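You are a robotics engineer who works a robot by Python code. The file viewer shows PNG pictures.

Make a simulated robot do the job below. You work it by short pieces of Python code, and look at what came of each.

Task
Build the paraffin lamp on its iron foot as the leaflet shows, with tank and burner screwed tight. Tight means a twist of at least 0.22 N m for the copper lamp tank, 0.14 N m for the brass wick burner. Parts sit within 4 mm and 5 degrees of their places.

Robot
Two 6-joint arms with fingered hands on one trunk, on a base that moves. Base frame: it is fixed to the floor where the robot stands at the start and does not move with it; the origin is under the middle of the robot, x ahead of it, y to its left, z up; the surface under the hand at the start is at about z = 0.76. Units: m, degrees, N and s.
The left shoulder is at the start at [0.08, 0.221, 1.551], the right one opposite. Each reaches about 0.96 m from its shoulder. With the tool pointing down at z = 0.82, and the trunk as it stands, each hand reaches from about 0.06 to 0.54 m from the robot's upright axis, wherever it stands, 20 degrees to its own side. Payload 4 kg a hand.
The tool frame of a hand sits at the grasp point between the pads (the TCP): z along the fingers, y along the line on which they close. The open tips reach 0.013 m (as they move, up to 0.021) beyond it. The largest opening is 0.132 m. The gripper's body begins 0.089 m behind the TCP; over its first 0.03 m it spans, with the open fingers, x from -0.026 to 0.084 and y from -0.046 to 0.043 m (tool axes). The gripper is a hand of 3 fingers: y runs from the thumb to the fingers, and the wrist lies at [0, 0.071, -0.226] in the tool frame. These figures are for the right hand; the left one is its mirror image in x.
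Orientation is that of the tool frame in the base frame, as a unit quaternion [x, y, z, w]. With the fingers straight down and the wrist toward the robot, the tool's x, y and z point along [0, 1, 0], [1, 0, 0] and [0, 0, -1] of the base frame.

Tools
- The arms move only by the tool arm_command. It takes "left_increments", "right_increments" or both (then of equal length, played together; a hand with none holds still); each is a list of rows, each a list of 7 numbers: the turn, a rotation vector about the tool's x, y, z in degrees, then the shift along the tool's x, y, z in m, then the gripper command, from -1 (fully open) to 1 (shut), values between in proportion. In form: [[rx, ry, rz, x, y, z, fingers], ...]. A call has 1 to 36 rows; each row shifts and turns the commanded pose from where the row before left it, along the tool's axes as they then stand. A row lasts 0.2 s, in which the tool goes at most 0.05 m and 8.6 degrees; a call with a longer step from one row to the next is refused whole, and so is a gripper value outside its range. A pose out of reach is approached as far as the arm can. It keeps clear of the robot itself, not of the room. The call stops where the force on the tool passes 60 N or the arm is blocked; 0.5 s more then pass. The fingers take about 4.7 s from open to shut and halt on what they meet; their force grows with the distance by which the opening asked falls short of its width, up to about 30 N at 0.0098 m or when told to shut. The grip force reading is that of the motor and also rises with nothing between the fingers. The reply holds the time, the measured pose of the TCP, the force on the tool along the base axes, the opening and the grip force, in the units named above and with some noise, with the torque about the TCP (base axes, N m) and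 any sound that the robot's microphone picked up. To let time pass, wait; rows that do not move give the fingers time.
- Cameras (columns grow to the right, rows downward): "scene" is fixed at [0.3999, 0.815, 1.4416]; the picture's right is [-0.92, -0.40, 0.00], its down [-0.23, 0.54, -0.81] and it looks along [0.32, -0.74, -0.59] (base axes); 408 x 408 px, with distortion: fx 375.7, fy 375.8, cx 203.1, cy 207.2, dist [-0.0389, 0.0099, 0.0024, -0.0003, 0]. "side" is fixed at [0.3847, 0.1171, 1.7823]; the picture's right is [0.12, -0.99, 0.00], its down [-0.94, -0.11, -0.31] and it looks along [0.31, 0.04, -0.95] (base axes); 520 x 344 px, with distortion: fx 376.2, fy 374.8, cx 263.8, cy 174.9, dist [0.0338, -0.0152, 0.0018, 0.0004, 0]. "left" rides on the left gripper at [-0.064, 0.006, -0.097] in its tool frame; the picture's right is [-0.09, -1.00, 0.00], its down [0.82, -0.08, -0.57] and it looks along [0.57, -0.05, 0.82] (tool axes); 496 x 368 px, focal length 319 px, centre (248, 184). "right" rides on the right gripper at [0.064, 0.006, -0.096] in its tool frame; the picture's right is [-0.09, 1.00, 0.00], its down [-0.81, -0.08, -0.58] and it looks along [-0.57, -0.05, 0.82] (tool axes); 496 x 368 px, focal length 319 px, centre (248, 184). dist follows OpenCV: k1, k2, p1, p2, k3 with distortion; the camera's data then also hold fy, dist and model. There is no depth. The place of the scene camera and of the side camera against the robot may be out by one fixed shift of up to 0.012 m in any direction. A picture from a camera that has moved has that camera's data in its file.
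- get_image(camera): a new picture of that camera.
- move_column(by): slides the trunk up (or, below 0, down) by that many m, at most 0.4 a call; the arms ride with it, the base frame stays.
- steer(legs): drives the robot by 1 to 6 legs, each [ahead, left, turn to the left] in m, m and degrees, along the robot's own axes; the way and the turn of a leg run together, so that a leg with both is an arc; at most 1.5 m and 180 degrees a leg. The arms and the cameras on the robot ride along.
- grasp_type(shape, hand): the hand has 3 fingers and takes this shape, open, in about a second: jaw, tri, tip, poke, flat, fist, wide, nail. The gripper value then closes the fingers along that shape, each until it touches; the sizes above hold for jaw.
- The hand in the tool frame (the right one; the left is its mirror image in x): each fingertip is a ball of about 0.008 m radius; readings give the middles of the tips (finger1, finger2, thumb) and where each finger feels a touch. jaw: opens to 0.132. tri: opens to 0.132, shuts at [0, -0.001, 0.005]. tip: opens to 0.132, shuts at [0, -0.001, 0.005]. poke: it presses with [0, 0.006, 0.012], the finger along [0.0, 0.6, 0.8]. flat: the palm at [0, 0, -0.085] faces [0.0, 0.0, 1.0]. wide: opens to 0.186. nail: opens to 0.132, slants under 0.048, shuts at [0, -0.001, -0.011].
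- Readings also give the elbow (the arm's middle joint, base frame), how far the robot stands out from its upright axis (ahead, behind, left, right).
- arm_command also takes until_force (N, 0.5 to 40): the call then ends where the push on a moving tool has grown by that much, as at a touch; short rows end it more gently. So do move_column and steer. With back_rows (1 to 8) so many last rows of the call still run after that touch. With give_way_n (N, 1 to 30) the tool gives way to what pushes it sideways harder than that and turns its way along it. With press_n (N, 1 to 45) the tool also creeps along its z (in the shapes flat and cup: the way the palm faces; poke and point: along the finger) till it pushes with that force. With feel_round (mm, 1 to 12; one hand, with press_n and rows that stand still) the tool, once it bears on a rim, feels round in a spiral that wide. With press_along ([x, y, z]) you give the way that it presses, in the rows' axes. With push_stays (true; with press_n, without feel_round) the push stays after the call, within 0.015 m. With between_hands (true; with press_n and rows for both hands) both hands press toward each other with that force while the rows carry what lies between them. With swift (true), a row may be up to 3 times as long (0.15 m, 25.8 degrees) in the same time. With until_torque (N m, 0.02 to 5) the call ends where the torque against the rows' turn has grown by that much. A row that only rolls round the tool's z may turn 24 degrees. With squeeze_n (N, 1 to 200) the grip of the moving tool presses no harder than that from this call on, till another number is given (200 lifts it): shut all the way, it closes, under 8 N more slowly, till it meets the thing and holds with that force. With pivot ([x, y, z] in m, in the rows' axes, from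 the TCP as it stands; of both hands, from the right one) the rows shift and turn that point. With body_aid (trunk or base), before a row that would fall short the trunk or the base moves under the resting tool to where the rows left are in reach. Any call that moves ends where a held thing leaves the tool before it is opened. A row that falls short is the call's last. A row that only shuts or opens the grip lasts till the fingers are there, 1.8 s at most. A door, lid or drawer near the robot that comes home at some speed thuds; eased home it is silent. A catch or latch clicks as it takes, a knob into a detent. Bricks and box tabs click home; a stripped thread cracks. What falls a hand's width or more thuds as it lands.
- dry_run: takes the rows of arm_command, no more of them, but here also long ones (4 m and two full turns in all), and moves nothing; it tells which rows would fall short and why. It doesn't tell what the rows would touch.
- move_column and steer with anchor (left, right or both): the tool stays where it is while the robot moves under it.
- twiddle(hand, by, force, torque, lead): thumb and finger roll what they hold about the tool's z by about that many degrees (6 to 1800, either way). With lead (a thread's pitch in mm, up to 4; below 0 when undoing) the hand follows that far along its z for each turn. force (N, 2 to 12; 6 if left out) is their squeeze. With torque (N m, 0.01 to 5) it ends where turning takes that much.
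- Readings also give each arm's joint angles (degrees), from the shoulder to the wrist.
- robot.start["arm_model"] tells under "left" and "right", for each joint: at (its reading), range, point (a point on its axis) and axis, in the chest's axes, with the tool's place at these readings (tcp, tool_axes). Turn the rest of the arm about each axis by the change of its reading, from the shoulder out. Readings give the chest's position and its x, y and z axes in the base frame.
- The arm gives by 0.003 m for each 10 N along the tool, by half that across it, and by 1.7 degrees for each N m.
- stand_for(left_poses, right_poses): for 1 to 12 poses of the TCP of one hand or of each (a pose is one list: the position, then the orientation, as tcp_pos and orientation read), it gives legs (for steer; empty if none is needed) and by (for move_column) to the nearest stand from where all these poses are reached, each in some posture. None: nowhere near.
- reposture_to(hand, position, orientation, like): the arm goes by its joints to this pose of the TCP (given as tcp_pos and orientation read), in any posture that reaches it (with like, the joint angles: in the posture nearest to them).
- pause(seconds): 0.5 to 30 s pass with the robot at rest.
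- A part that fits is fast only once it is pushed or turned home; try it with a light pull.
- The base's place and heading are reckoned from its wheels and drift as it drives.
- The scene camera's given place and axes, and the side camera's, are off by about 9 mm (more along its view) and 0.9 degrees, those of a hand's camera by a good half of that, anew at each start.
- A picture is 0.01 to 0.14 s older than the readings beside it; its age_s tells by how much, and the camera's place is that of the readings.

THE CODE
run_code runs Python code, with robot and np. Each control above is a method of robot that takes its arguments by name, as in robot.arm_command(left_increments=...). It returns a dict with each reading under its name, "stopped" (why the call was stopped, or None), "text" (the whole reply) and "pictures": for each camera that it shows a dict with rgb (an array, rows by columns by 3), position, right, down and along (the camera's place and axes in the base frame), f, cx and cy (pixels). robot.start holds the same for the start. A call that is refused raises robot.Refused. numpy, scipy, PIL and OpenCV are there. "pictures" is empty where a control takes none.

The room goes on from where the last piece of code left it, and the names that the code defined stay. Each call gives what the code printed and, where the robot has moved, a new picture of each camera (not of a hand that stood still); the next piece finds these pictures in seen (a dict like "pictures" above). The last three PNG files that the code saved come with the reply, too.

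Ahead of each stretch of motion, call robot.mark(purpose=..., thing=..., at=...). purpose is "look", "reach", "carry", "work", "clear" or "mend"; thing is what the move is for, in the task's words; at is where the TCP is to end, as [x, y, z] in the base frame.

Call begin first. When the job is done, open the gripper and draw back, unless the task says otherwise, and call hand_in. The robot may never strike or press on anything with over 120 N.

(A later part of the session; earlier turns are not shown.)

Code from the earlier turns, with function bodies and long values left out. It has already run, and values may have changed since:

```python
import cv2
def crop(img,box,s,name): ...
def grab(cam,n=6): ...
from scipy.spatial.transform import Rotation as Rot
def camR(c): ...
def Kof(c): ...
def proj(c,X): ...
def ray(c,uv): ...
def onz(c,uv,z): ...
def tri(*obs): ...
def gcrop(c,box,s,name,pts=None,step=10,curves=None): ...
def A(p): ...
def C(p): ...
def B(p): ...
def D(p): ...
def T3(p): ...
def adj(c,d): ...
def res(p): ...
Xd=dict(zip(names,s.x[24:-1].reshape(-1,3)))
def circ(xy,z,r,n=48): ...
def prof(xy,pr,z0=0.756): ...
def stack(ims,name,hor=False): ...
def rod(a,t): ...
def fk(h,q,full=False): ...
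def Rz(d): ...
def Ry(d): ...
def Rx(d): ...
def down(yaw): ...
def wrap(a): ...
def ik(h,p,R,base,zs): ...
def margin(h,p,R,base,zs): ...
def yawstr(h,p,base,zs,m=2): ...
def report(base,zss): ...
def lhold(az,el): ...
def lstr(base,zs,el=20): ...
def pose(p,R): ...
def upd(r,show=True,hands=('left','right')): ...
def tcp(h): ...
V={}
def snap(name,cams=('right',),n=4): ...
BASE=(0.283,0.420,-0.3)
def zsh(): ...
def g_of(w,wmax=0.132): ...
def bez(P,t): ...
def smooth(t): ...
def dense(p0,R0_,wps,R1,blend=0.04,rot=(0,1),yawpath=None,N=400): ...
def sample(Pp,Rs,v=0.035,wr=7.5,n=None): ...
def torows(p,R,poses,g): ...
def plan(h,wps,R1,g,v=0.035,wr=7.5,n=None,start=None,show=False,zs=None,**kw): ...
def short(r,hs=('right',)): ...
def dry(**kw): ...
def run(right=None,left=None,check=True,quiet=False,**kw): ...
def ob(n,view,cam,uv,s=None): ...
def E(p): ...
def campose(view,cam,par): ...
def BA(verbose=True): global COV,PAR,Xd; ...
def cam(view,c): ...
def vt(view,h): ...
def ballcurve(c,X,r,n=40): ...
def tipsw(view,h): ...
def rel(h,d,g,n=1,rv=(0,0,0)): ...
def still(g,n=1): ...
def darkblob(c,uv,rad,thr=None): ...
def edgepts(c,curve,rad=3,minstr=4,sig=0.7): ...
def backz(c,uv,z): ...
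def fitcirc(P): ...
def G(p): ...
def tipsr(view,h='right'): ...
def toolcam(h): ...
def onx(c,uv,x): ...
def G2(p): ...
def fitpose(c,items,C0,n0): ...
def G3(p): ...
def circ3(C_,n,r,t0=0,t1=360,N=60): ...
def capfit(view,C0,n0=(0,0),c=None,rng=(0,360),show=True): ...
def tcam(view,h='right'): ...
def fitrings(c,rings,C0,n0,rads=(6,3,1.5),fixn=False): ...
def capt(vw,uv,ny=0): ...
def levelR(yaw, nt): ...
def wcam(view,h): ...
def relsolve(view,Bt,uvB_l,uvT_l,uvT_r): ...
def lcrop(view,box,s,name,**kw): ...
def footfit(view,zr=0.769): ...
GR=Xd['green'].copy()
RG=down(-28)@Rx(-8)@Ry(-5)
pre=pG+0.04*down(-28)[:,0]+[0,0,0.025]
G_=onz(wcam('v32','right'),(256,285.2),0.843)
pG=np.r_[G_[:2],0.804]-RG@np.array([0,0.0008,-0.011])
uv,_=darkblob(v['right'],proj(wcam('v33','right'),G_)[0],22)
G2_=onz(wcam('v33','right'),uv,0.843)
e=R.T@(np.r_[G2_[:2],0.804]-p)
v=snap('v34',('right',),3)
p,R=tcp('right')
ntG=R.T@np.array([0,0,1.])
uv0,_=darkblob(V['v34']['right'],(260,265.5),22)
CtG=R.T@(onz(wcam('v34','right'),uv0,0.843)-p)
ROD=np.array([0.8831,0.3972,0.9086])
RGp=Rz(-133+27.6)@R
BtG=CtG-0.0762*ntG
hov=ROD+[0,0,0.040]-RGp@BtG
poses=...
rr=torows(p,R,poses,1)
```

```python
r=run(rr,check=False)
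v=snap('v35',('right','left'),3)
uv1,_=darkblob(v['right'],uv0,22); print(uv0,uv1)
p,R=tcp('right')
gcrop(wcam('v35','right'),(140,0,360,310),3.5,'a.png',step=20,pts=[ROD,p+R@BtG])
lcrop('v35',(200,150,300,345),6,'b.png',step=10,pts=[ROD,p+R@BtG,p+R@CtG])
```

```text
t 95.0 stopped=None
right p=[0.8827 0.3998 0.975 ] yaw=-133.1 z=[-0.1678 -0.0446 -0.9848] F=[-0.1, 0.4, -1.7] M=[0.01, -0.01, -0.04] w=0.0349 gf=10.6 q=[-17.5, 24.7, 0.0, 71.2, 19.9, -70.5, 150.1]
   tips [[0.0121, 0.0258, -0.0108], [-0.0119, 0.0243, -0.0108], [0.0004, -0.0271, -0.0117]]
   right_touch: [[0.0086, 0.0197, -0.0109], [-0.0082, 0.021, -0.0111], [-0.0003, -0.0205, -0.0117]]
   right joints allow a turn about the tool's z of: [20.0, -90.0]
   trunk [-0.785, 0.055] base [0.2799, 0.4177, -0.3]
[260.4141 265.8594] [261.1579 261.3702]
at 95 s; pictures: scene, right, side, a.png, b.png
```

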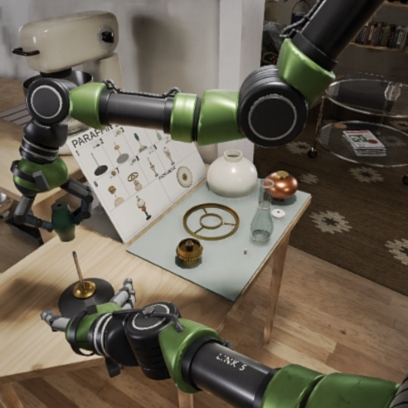

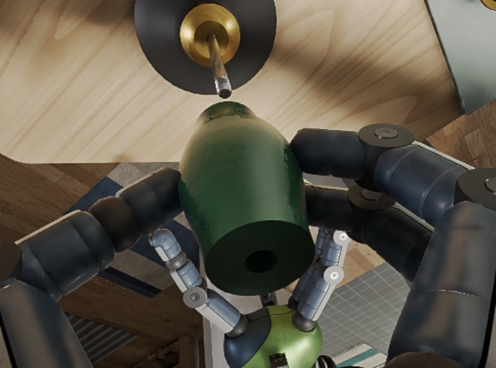

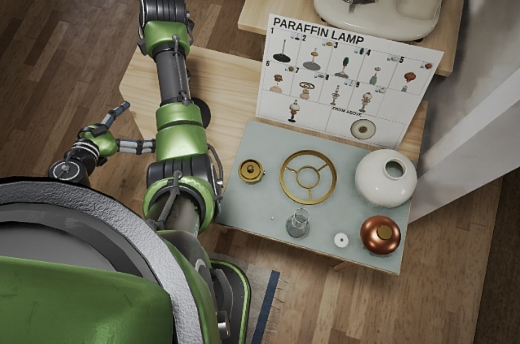

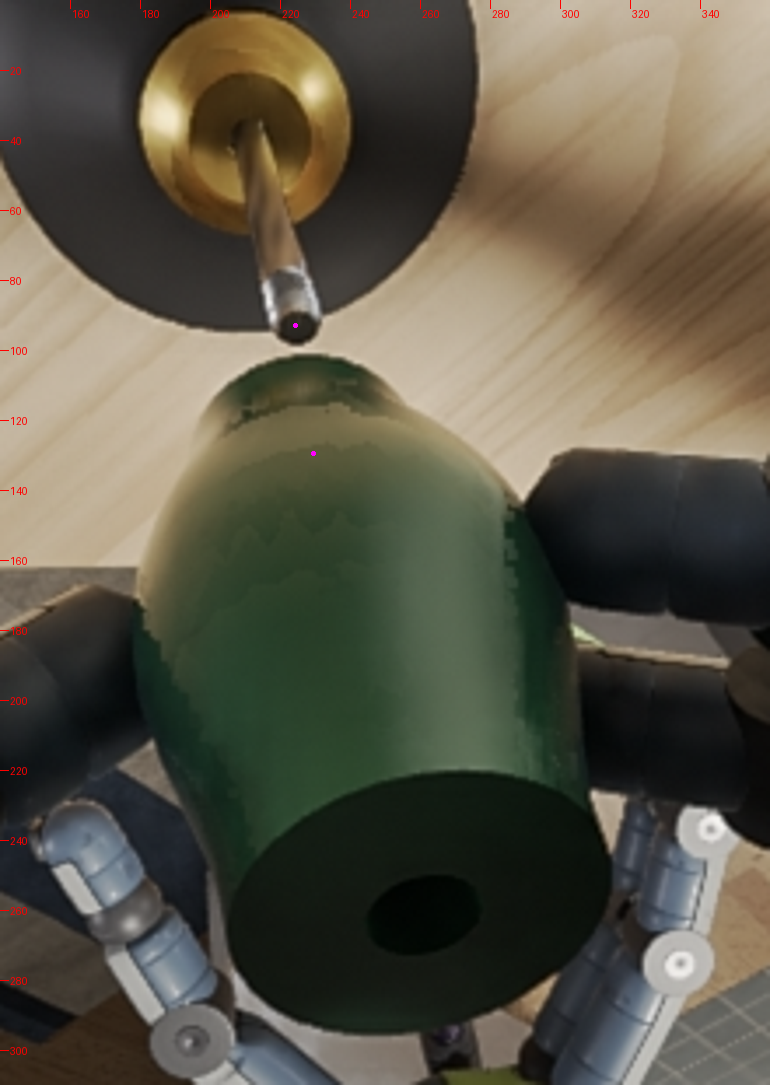

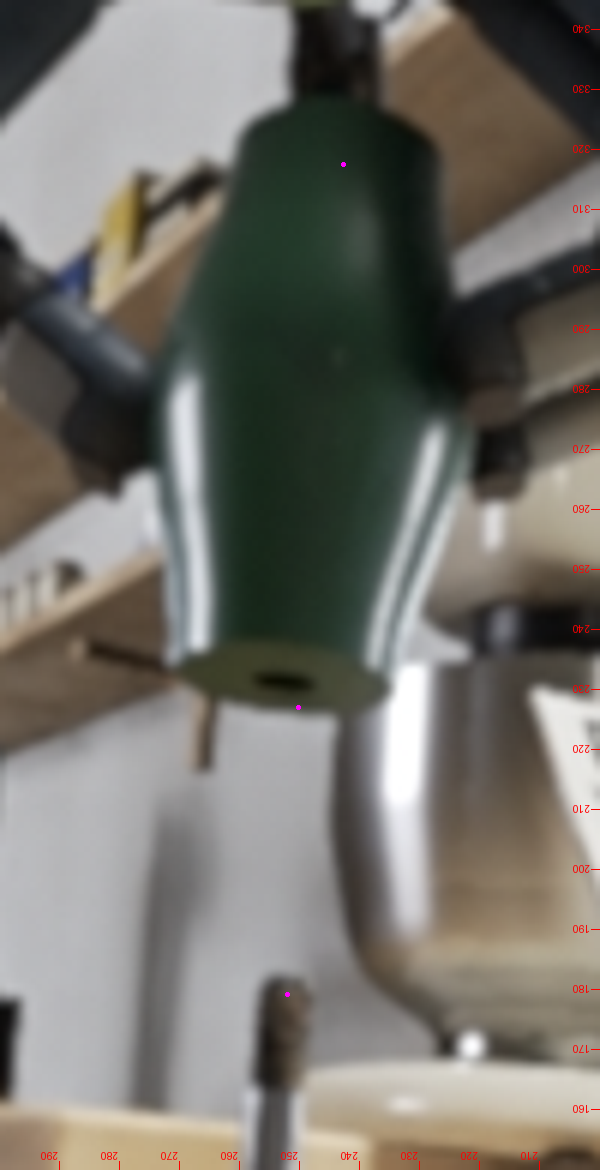

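```python
v=snap('f1',('side','scene'),4)
i1=gcrop(v['side'],(255,195,325,245),10,'a.png',step=10); i2=gcrop(v['scene'],(228,215,288,265),10,'a.png',step=10); stack([i1,i2],'a.png',True)
c=tcam('v34')
P=edgepts(c,circ3(CtG,ntG,0.0148),4)
def ringrad(c,P,C_,n):
    p=cv2.undistortPoints(P.reshape(-1,1,2),Kof(c),np.zeros(5))[:,0]; vv=np.c_[p,np.ones(len(p))]@camR(c); o=np.asarray(c['position'])
    X=o+vv*(((C_-o)@n)/(vv@n))[:,None]; return np.linalg.norm(X-C_,axis=1)
print('top r',np.median(ringrad(c,P,CtG,ntG)))
c=wcam('v32','right'); print('top r',np.median(ringrad(c,edgepts(c,circ3(G_,np.array([0,0,1.]),0.0148),4),G_,np.array([0,0,1.]))))
for rt_ in(0.0146,0.015):
  GRR=[(0,rt_,(0,360)),(-0.076,rt_,(115,245))]
  for vw in('v34','v35'):
    print(rt_,vw,fitrings(tcam(vw),GRR[:1],CtG,ntG),fitrings(tcam(vw),GRR,CtG,ntG))
GRR=[(0,0.0148,(0,360)),(-0.076,0.0148,(115,245))]
Ct,nt,_,_=fitrings(tcam('v35'),GRR,CtG,ntG); Bt=Ct-0.076*nt
gcrop(tcam('v35'),(170,80,330,310),5,'b.png',step=20,curves=[circ3(Ct,nt,0.0148),circ3(Bt,nt,0.0148,115,245)])
d,X=relsolve('v35',Bt,(300-284/6,345-681/6),(252.4,182.3),(224.6,93.3))
print(R@nt)
```

```text
top r 0.015217709074215706
top r 0.015024150256858737
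0.0146 v34 (array([ 0.0001,  0.0065, -0.05  ]), array([-0.0911,  0.1603, -0.9829]), np.float64(0.03207680641728258), [58]) (array([-0.0011,  0.0064, -0.0488]), array([-0.0754,  0.1435, -0.9868]), np.float64(0.09477325896508834), [43, 28])
0.0146 v35 (array([ 0.0015,  0.0069, -0.0497]), array([-0.0445,  0.1605, -0.986 ]), np.float64(0.009679208683344327), [56]) (array([ 0.001 ,  0.0068, -0.0492]), array([-0.0324,  0.1607, -0.9865]), np.float64(0.0893434767375188), [54, 60])
0.015 v34 (array([-0.0017,  0.0064, -0.0484]), array([-0.091 ,  0.1599, -0.9829]), np.float64(0.03589132320064997), [58]) (array([-0.0019,  0.0064, -0.0482]), array([-0.0878,  0.1542, -0.9841]), np.float64(0.06497726571543655), [58, 29])
0.015 v35 (array([-0.0002,  0.0068, -0.0481]), array([-0.0441,  0.1601, -0.9861]), np.float64(0.01984036630865542), [56]) (array([-0.0004,  0.0068, -0.048 ]), array([-0.0396,  0.1619, -0.986 ]), np.float64(0.008802802665062483), [56, 60])
target [0.8831 0.3969 0.9093] offset mm [ -1.05  -3.55 -38.69] [array([0.2, 0. ]), array([ 0.3, -0.1])]
[ 0.0308 -0.0479  0.9984]
at 95 s; pictures: a.png, b.png
```

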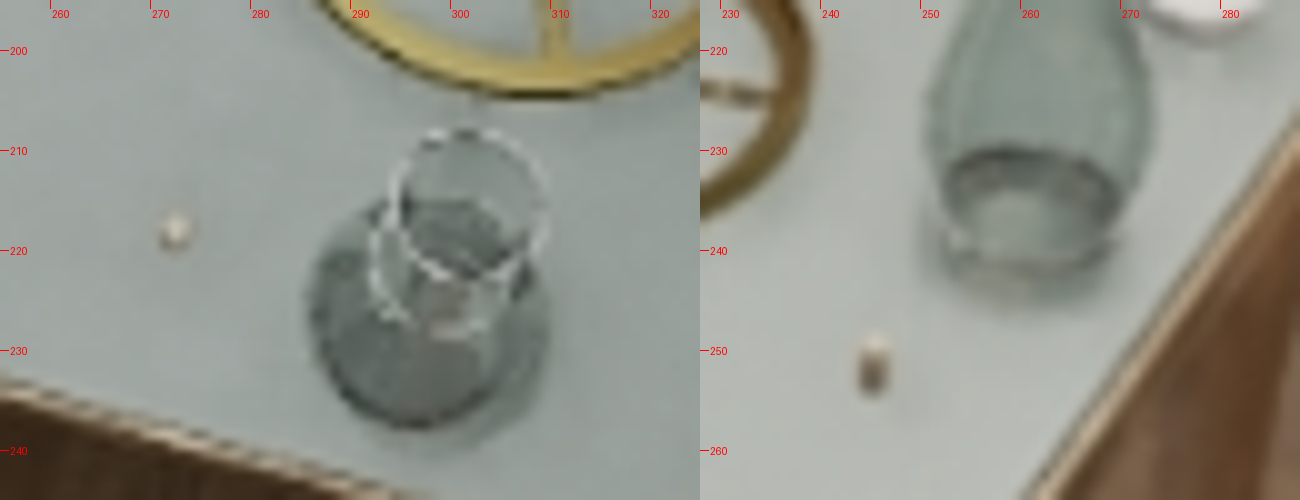

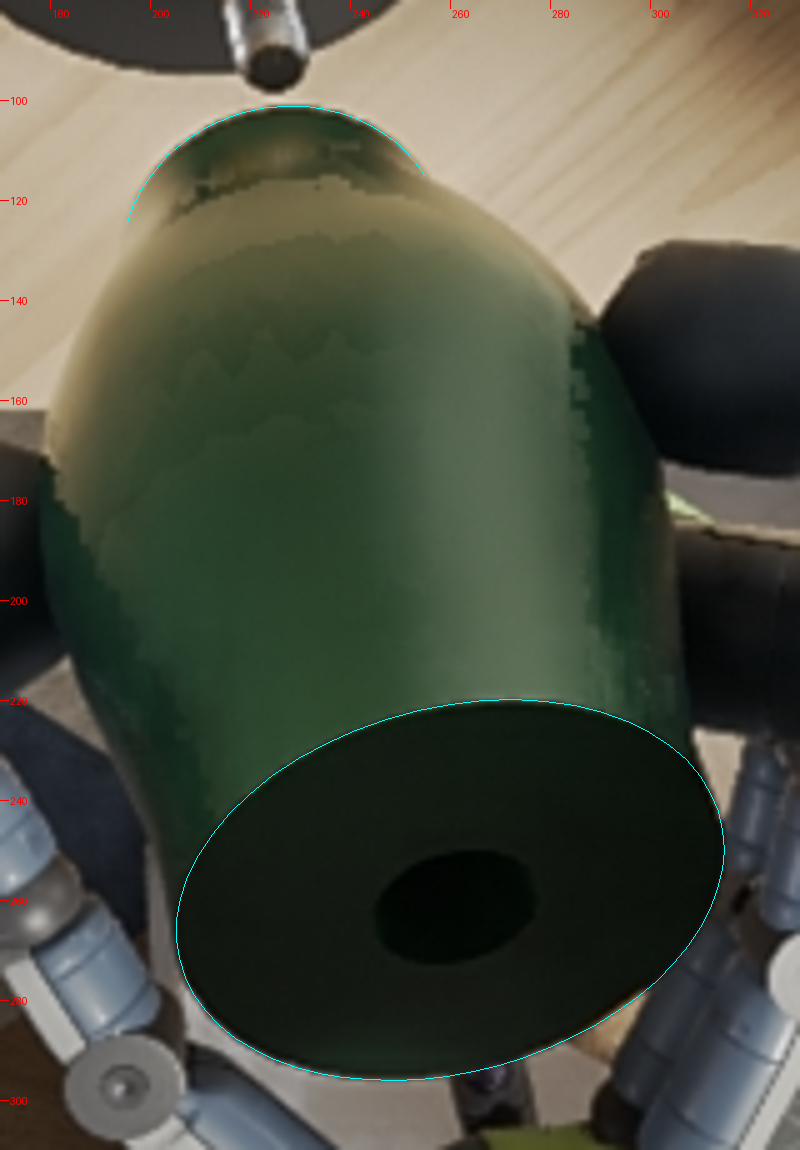

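```python
GRR=[(0,0.015,(0,360)),(-0.076,0.015,(115,245))]
Ct,nt,_,_=fitrings(tcam('v35'),GRR,CtG,ntG); Bt=Ct-0.076*nt
d,X=relsolve('v35',Bt,(300-284/6,345-681/6),(252.4,182.3),(224.6,93.3))
f35=footfit('v35'); print(f35)
def uprightR(R,nt):
    nw=R@nt; a=np.cross(nw,[0,0,1.]); s=np.linalg.norm(a); return (rod(a,np.arcsin(s)) if s>1e-7 else np.eye(3))@R
def approach(Bt,nt,d,gap,g=1,steps=((0.25,0.14),(0.6,0.42),(0.88,0.72),(1,0.92),(1,1))):
    p,R=tcp('right'); R1=uprightR(R,nt); rv=Rot.from_matrix(R1@R.T).as_rotvec(); B0=p+R@Bt; poses=[]
    for a,b in steps:
        Ri=Rot.from_rotvec(rv*a).as_matrix()@R; poses.append((B0+np.r_[d[:2]*a,(d[2]+gap)*b]-Ri@Bt,Ri))
    return torows(p,R,poses,g)
r=run(approach(Bt,nt,d,0.005))
v=snap('v36',('right','left'),3)
Ct,nt,e,_=fitrings(tcam('v36'),GRR,Ct,nt); Bt=Ct-0.076*nt; p,R=tcp('right'); print(Ct,nt,e,R@nt)
def footoff(view,Bt):
    f=footfit(view); p,R=vt(view,'right'); Bw=p+R@Bt; c=wcam(view,'right')['position']; fc=c[:2]+(f[0][:2]-c[:2])*0.0618/f[0][2]
    d2=fc+FOFF-Bw[:2]; print(f,'offset mm',d2*1000,'along/lat %.2f %.2f'%(d2@[0.743,-0.669]*1000,d2@[0.669,0.743]*1000)); return d2
FOFF=np.array([-0.0003,0.0001])
footoff('v35',Bt)
d2=footoff('v36',Bt)
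lcrop('v36',(220,150,290,215),12,'b.png',step=10)
```

```text
target [0.8829 0.3971 0.9088] offset mm [ -0.84  -3.73 -38.56] [array([0.2, 0. ]), array([ 0.3, -0.1])]
(array([0.8827, 0.3968, 0.0618]), np.float64(1.0468273162499153e-05), 67)
t 96.5 stopped=None
right p=[0.8822 0.3947 0.9436] yaw=-133.5 z=[-0.1392 -0.0902 -0.9861] F=[0.2, -0.2, -1.8] M=[0.01, 0.02, 0.03] w=0.0351 gf=9.8 q=[-18.6, 24.1, 0.0, 66.9, 17.0, -65.0, 149.2]
   tips [[0.012, 0.0262, -0.0109], [-0.0119, 0.0243, -0.0108], [0.0004, -0.0271, -0.0117]]
   right_touch: [[0.0091, 0.0199, -0.0116], [-0.0086, 0.019, -0.011], [-0.0007, -0.0193, -0.0116]]
   right joints allow a turn about the tool's z of: [10.0, -80.0]
   trunk [-0.785, 0.055] base [0.2799, 0.4177, -0.3]
[-0.0011  0.0064 -0.0479] [-0.0587  0.1552 -0.9861] 0.00836450310694875 [-0.0105  0.0185  0.9998]
(array([0.8827, 0.3968, 0.0618]), np.float64(1.0468273162499153e-05), 67) offset mm [-1.9174 -3.1795] along/lat 0.70 -3.65
(array([0.8834, 0.3958, 0.062 ]), np.float64(3.867301254992933e-05), 66) offset mm [-1.2935  2.0191] along/lat -2.31 0.63
at 96 s; pictures: scene, right, side, b.png
```

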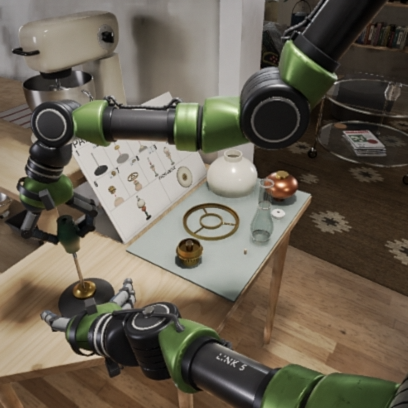

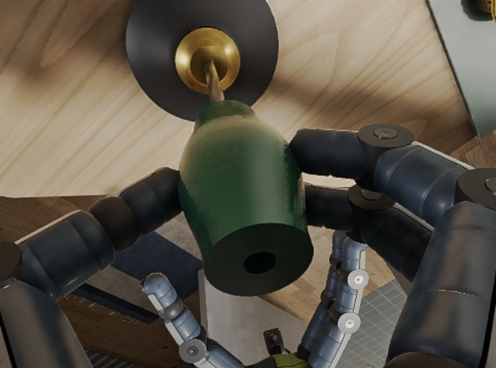

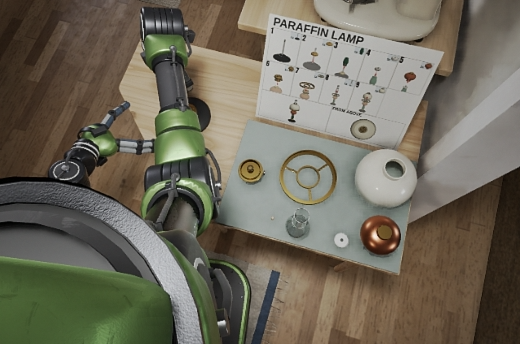

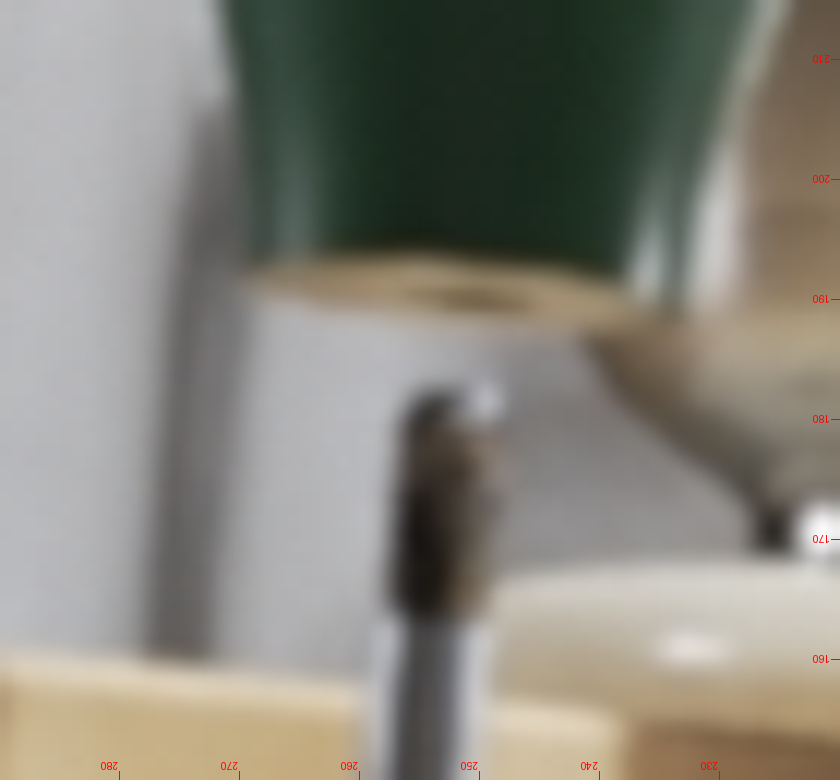

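```python
r=run(approach(Bt,nt,np.array([-0.0011,0.0020,-0.002]),0,steps=((0.6,0.4),(1,1))),check=False)
v=snap('v37',('right','left'),2)
Ct,nt,e,_=fitrings(tcam('v37'),GRR,Ct,nt); Bt=Ct-0.076*nt; p,R=tcp('right'); print(Ct,nt,e,R@nt)
d2=footoff('v37',Bt)
lcrop('v37',(220,150,290,215),12,'a.png',step=10)
if np.linalg.norm(d2)<0.0015:
    rows=rel('right',np.r_[0.6*d2,-0.002],1)+rel('right',(0,0,-0.006),1,3)+rel('right',(0,0,-0.02),1,5)
    r=run(rows,until_force=3,check=False)
    v=snap('v38',('right','left'),2)
    lcrop('v38',(200,100,310,260),6,'b.png',step=10)
```

```text
t 97.2 stopped=None
right p=[0.8822 0.399  0.9402] yaw=-133.6 z=[-0.1448 -0.0771 -0.9865] F=[-0.6, 0.4, -0.9] M=[-0.01, -0.01, 0.0] w=0.0351 gf=9.4 q=[-18.5, 24.4, 0.0, 66.0, 18.1, -64.5, 148.9]
   tips [[0.012, 0.0262, -0.0109], [-0.0119, 0.0243, -0.0108], [0.0004, -0.0271, -0.0117]]
   right_touch: [[0.0091, 0.0196, -0.0105], [-0.008, 0.0196, -0.0107], [-0.0002, -0.0202, -0.0126]]
   right joints allow a turn about the tool's z of: [10.0, -80.0]
   trunk [-0.785, 0.055] base [0.2799, 0.4177, -0.3]
[-0.0011  0.0064 -0.0479] [-0.0582  0.1556 -0.9861] 0.06982378075977638 [-0.005  0.005  1.   ]
(array([0.8837, 0.3966, 0.0618]), np.float64(7.866274173332077e-06), 71) offset mm [-1.0007 -1.7256] along/lat 0.41 -1.95
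at 97 s; pictures: scene, side, a.png
```

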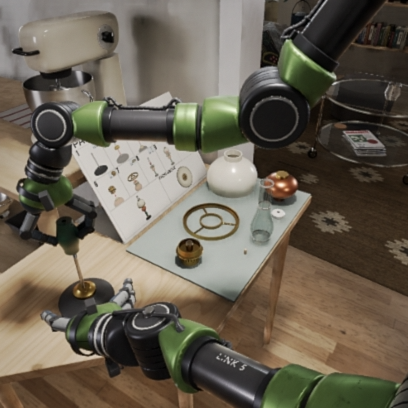

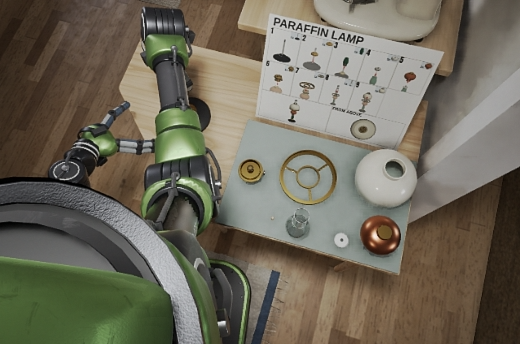

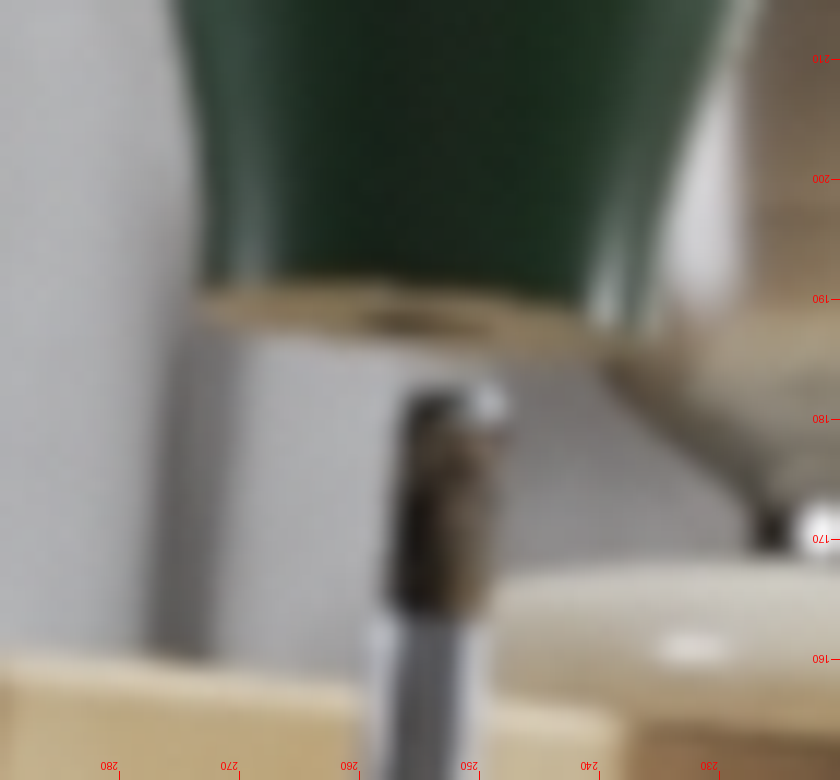

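```python
LAT=np.array([0.669,0.743,0]); ALO=np.array([0.743,-0.669,0])
r=run(rel('right',-0.0012*LAT+0.0003*ALO+[0,0,-0.001],1),check=False)
v=snap('v38',('right','left'),2)
d2=footoff('v38',Bt)
lcrop('v38',(220,150,290,215),12,'a.png',step=10)
if np.linalg.norm(d2)<0.0011:
    rows=rel('right',np.r_[0.4*d2,-0.002],1)+rel('right',(0,0,-0.006),1,3)+rel('right',(0,0,-0.02),1,5)
    r=run(rows,until_force=3,check=False)
    v=snap('v39',('right','left'),2)
    lcrop('v39',(200,100,310,260),6,'b.png',step=10)
```

```text
t 97.8 stopped=None
right p=[0.8804 0.3972 0.9384] yaw=-133.5 z=[-0.1466 -0.0765 -0.9862] F=[0.1, 0.0, -1.6] M=[-0.02, -0.02, -0.02] w=0.0351 gf=10.2 q=[-18.4, 24.1, 0.0, 66.2, 18.2, -64.5, 148.7]
   tips [[0.012, 0.0262, -0.0109], [-0.0119, 0.0243, -0.0108], [0.0004, -0.0271, -0.0117]]
   right_touch: [[0.0086, 0.0201, -0.0111], [-0.0076, 0.0189, -0.011], [-0.0001, -0.0205, -0.0119]]
   right joints allow a turn about the tool's z of: [20.0, -80.0]
   trunk [-0.785, 0.055] base [0.2799, 0.4177, -0.3]
(array([0.8831, 0.3961, 0.0616]), np.float64(3.5202813928242316e-05), 68) offset mm [ 0.1368 -0.3828] along/lat 0.36 -0.19
t 100.3 stopped=None
right p=[0.8815 0.3966 0.9107] yaw=-133.5 z=[-0.1466 -0.0765 -0.9862] F=[0.2, 0.8, -2.1] M=[0.03, 0.02, -0.01] w=0.0351 gf=10.1 q=[-18.3, 24.8, 0.0, 60.5, 19.1, -59.7, 146.8]
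   tips [[0.012, 0.0262, -0.0109], [-0.0119, 0.0243, -0.0108], [0.0004, -0.0271, -0.0117]]
   right_touch: [[0.0087, 0.0199, -0.0106], [-0.0082, 0.0195, -0.0107], [0.0001, -0.0203, -0.0116]]
   right joints allow a turn about the tool's z of: [20.0, -60.0]
   trunk [-0.785, 0.055] base [0.2799, 0.4177, -0.3]
at 100 s; pictures: scene, right, side, a.png, b.png
```

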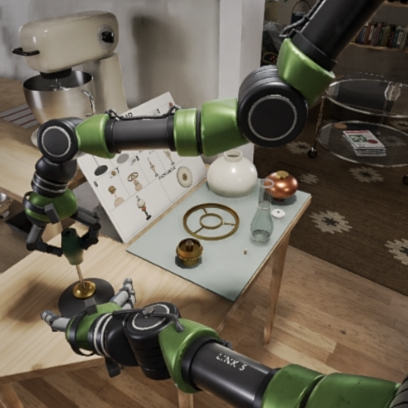

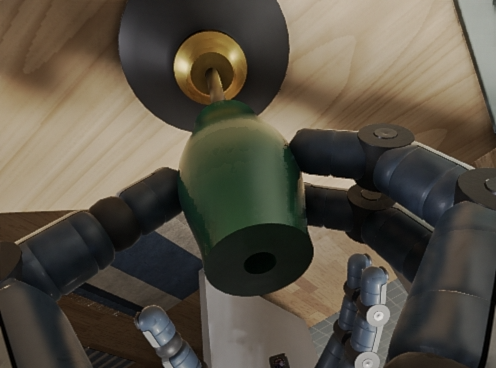

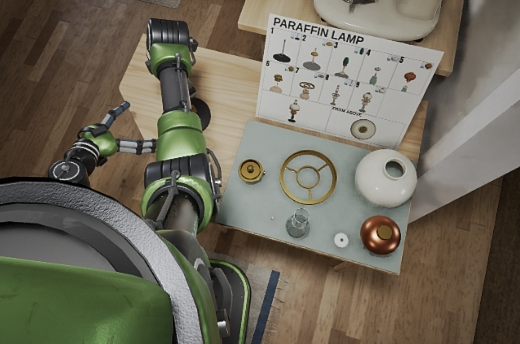

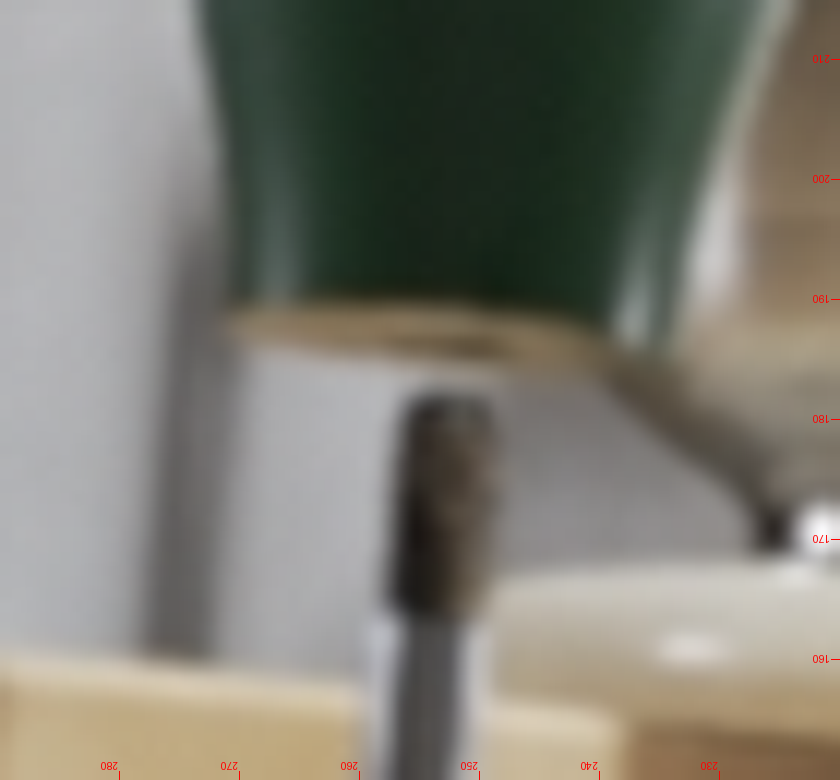

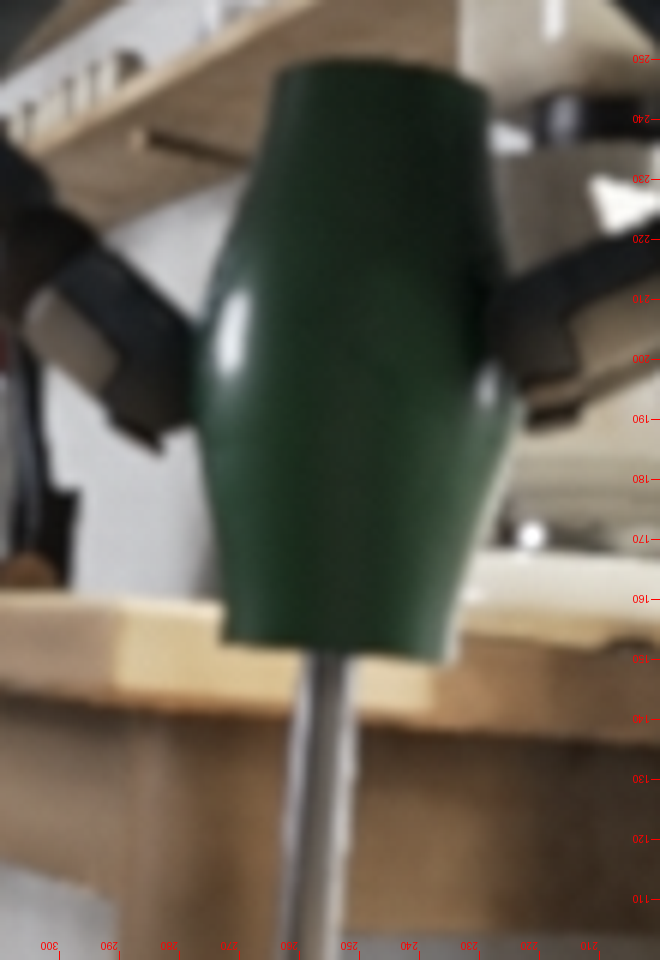

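```python
rows=rel('right',(0.0004,-0.0004,-0.070),1,14)+rel('right',(0,0,-0.008),1,4)
r=run(rows,until_force=3.5)
v=snap('v40',('right','left'),2)
lcrop('v40',(180,0,340,200),5,'b.png',step=10)
c=wcam('v34','right'); W_,e=tri((c,(100+674/3,60+802/3)),(wcam('v32','right'),T3((952,985))),(cam('v0','side'),C((760,748))),(cam('v0','right'),D((175,-3)))); print(W_,e)
gcrop(c,(290,292,356,345),14,'a.png',step=10,curves=prof(W_,[(0,0.020),(0.012,0.020),(0.015,0.0165)],W_[2]-0.015))
```

```text
t 104.7 stopped=None
right p=[0.8808 0.3975 0.8336] yaw=-133.5 z=[-0.1459 -0.0746 -0.9865] F=[0.6, -0.1, 0.3] M=[0.01, 0.04, -0.03] w=0.0351 gf=9.8 q=[-18.3, 32.3, 0.0, 34.1, 24.9, -42.1, 137.7]
   tips [[0.012, 0.0262, -0.0109], [-0.0119, 0.0243, -0.0108], [0.0004, -0.0271, -0.0117]]
   right_touch: [[0.0091, 0.0195, -0.0113], [-0.0084, 0.0194, -0.0103], [0.0003, -0.0204, -0.0126]]
   right joints allow a turn about the tool's z of: [20.0, -20.0]
   trunk [-0.785, 0.055] base [0.2799, 0.4177, -0.3]
[ 0.5637 -0.0679  0.7816] [array([-0.3, -0.5]), array([-0.8,  0.9]), array([0.4, 0. ]), array([ 0.9, -1.1])]
at 105 s; pictures: scene, right, side, b.png, a.png
```

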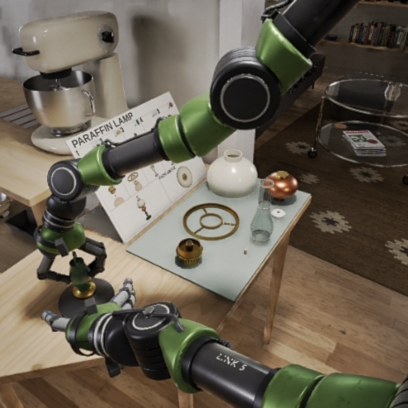

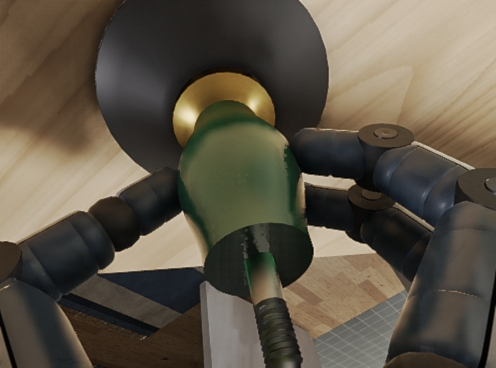

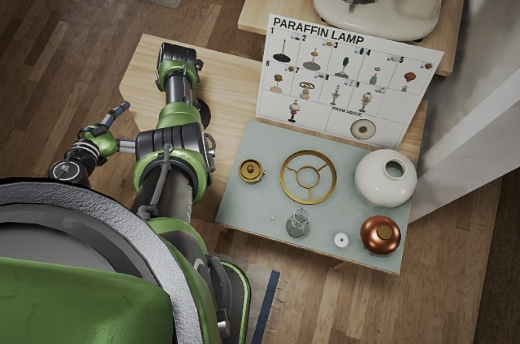

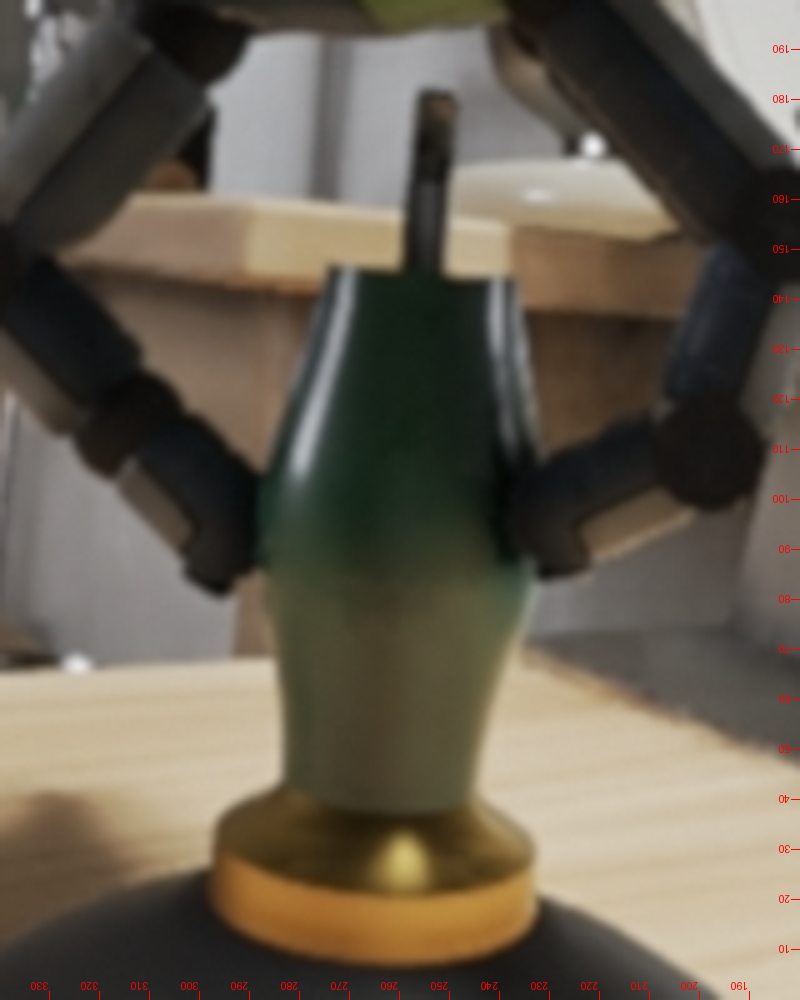

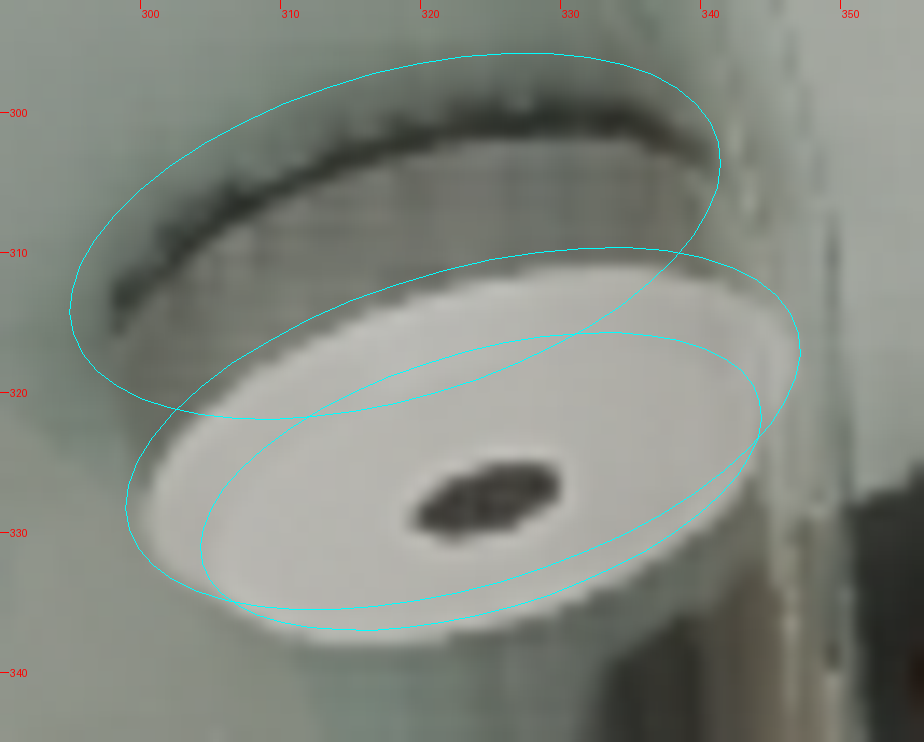

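```python
g=g_of(0.0485)
robot.mark(purpose='clear',thing='green stem',at=[0.881,0.3975,0.935])
r=run(still(g,1),check=False,quiet=True)
RW=down(-190); preW=np.r_[W_[:2],0.83]
p,R=tcp('right')
poses=sample(*dense(p,R,[(p[0],p[1],0.945),(0.745,0.04,0.95),(0.60,-0.068,0.915),preW],RW,blend=0.04,rot=(0.22,0.93)),v=0.04)
for a,b in poses: print(a,np.round(ik('right',a,b,BASE,zsh())[0]),'%.0f'%np.degrees(np.arctan2(b[1,1],b[0,1])))
rr=torows(p,R,poses,g); print(dry(right_increments=rr))
```

```text
[0.8805 0.3975 0.8464] [-18.  30.  40.  23. -46. 140.] -133
[0.8805 0.3975 0.8726] [-18.  27.  50.  21. -52. 144.] -133
[0.8804 0.3972 0.9118] [-18.  25.  60.  19. -60. 147.] -133
[0.8729 0.3775 0.9424] [-17.  22.  70.  19. -67. 148.] -133
[0.8591 0.3412 0.9458] [-13.  18.  77.  20. -70. 145.] -133
[0.8452 0.3045 0.9463] [ -9.  14.  82.  21. -72. 143.] -136
[0.8313 0.2677 0.9468] [ -5.  10.  87.  21. -73. 143.] -139
[0.8174 0.231  0.9473] [ -1.   7.  91.  21. -73. 142.] -143
[0.8035 0.1943 0.9478] [  4.   4.  94.  21. -74. 142.] -147
[0.7896 0.1576 0.9484] [  9.   2.  97.  21. -73. 141.] -152
[0.7757 0.1209 0.9489] [ 15.   0.  99.  22. -73. 141.] -157
[0.7617 0.0842 0.9494] [ 20.  -1. 101.  22. -72. 140.] -162
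[0.7446 0.049  0.9485] [ 26.  -2. 102.  23. -71. 139.] -167
[0.7184 0.0204 0.9436] [ 32.  -5. 103.  24. -70. 138.] -173
[ 0.6876 -0.0028  0.9361] [ 37.  -7. 105.  25. -69. 136.] -177
[ 0.6566 -0.0258  0.9287] [ 44.  -9. 105.  27. -68. 133.] 178
[ 0.6257 -0.0487  0.9209] [ 50. -11. 105.  29. -67. 130.] 175
[ 0.5973 -0.0651  0.9005] [ 56. -12. 102.  32. -65. 125.] 172
[ 0.5791 -0.0679  0.8661] [ 60. -12.  97.  34. -61. 120.] 170
[ 0.5688 -0.0679  0.842 ] [ 61. -12.  93.  36. -59. 115.] 170
[ 0.5637 -0.0679  0.83  ] [ 62. -12.  90.  37. -58. 113.] 170
{}
at 106 s; pictures: scene, right, side
```

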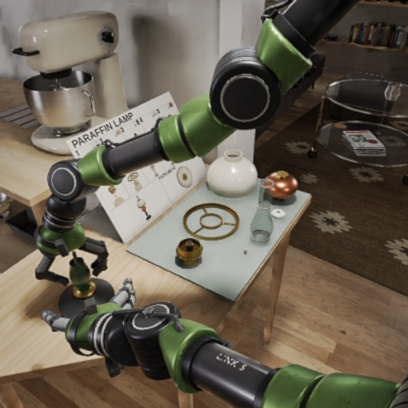

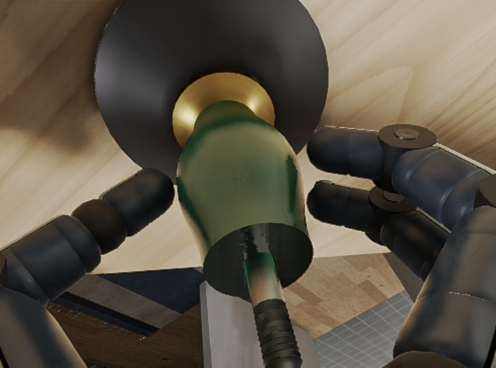

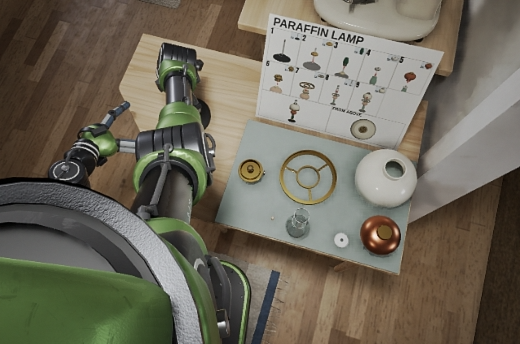

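```python
robot.mark(purpose='reach',thing='white stem bead',at=[float(W_[0]),float(W_[1]),0.768])
r=run(rr,check=False)
v=snap('v41',('right',),3)
gcrop(wcam('v41','right'),(0,0,496,368),3,'a.png',step=20,curves=prof(W_,[(0.0035,0.0192),(0.0115,0.0192),(0.015,0.016)],0.7668))
gcrop(wcam('v41','right'),(180,60,290,170),9,'b.png',step=10)
```

```text
t 110.6 stopped=None
right p=[ 0.5616 -0.0696  0.8289] yaw=170.2 z=[ 0.0031  0.0026 -1.    ] F=[-0.2, -1.0, -0.2] M=[-0.02, -0.01, 0.02] w=0.0482 gf=0.0 q=[62.2, -11.6, 0.0, 89.8, 37.5, -57.5, 112.6]
   tips [[0.012, 0.0319, -0.0112], [-0.0126, 0.0318, -0.0116], [0.0005, -0.0334, -0.013]]
   right joints allow a turn about the tool's z of: [30.0, -110.0]
   trunk [-0.785, 0.055] base [0.2799, 0.4177, -0.3]
at 111 s; pictures: scene, right, side, a.png, b.png
```

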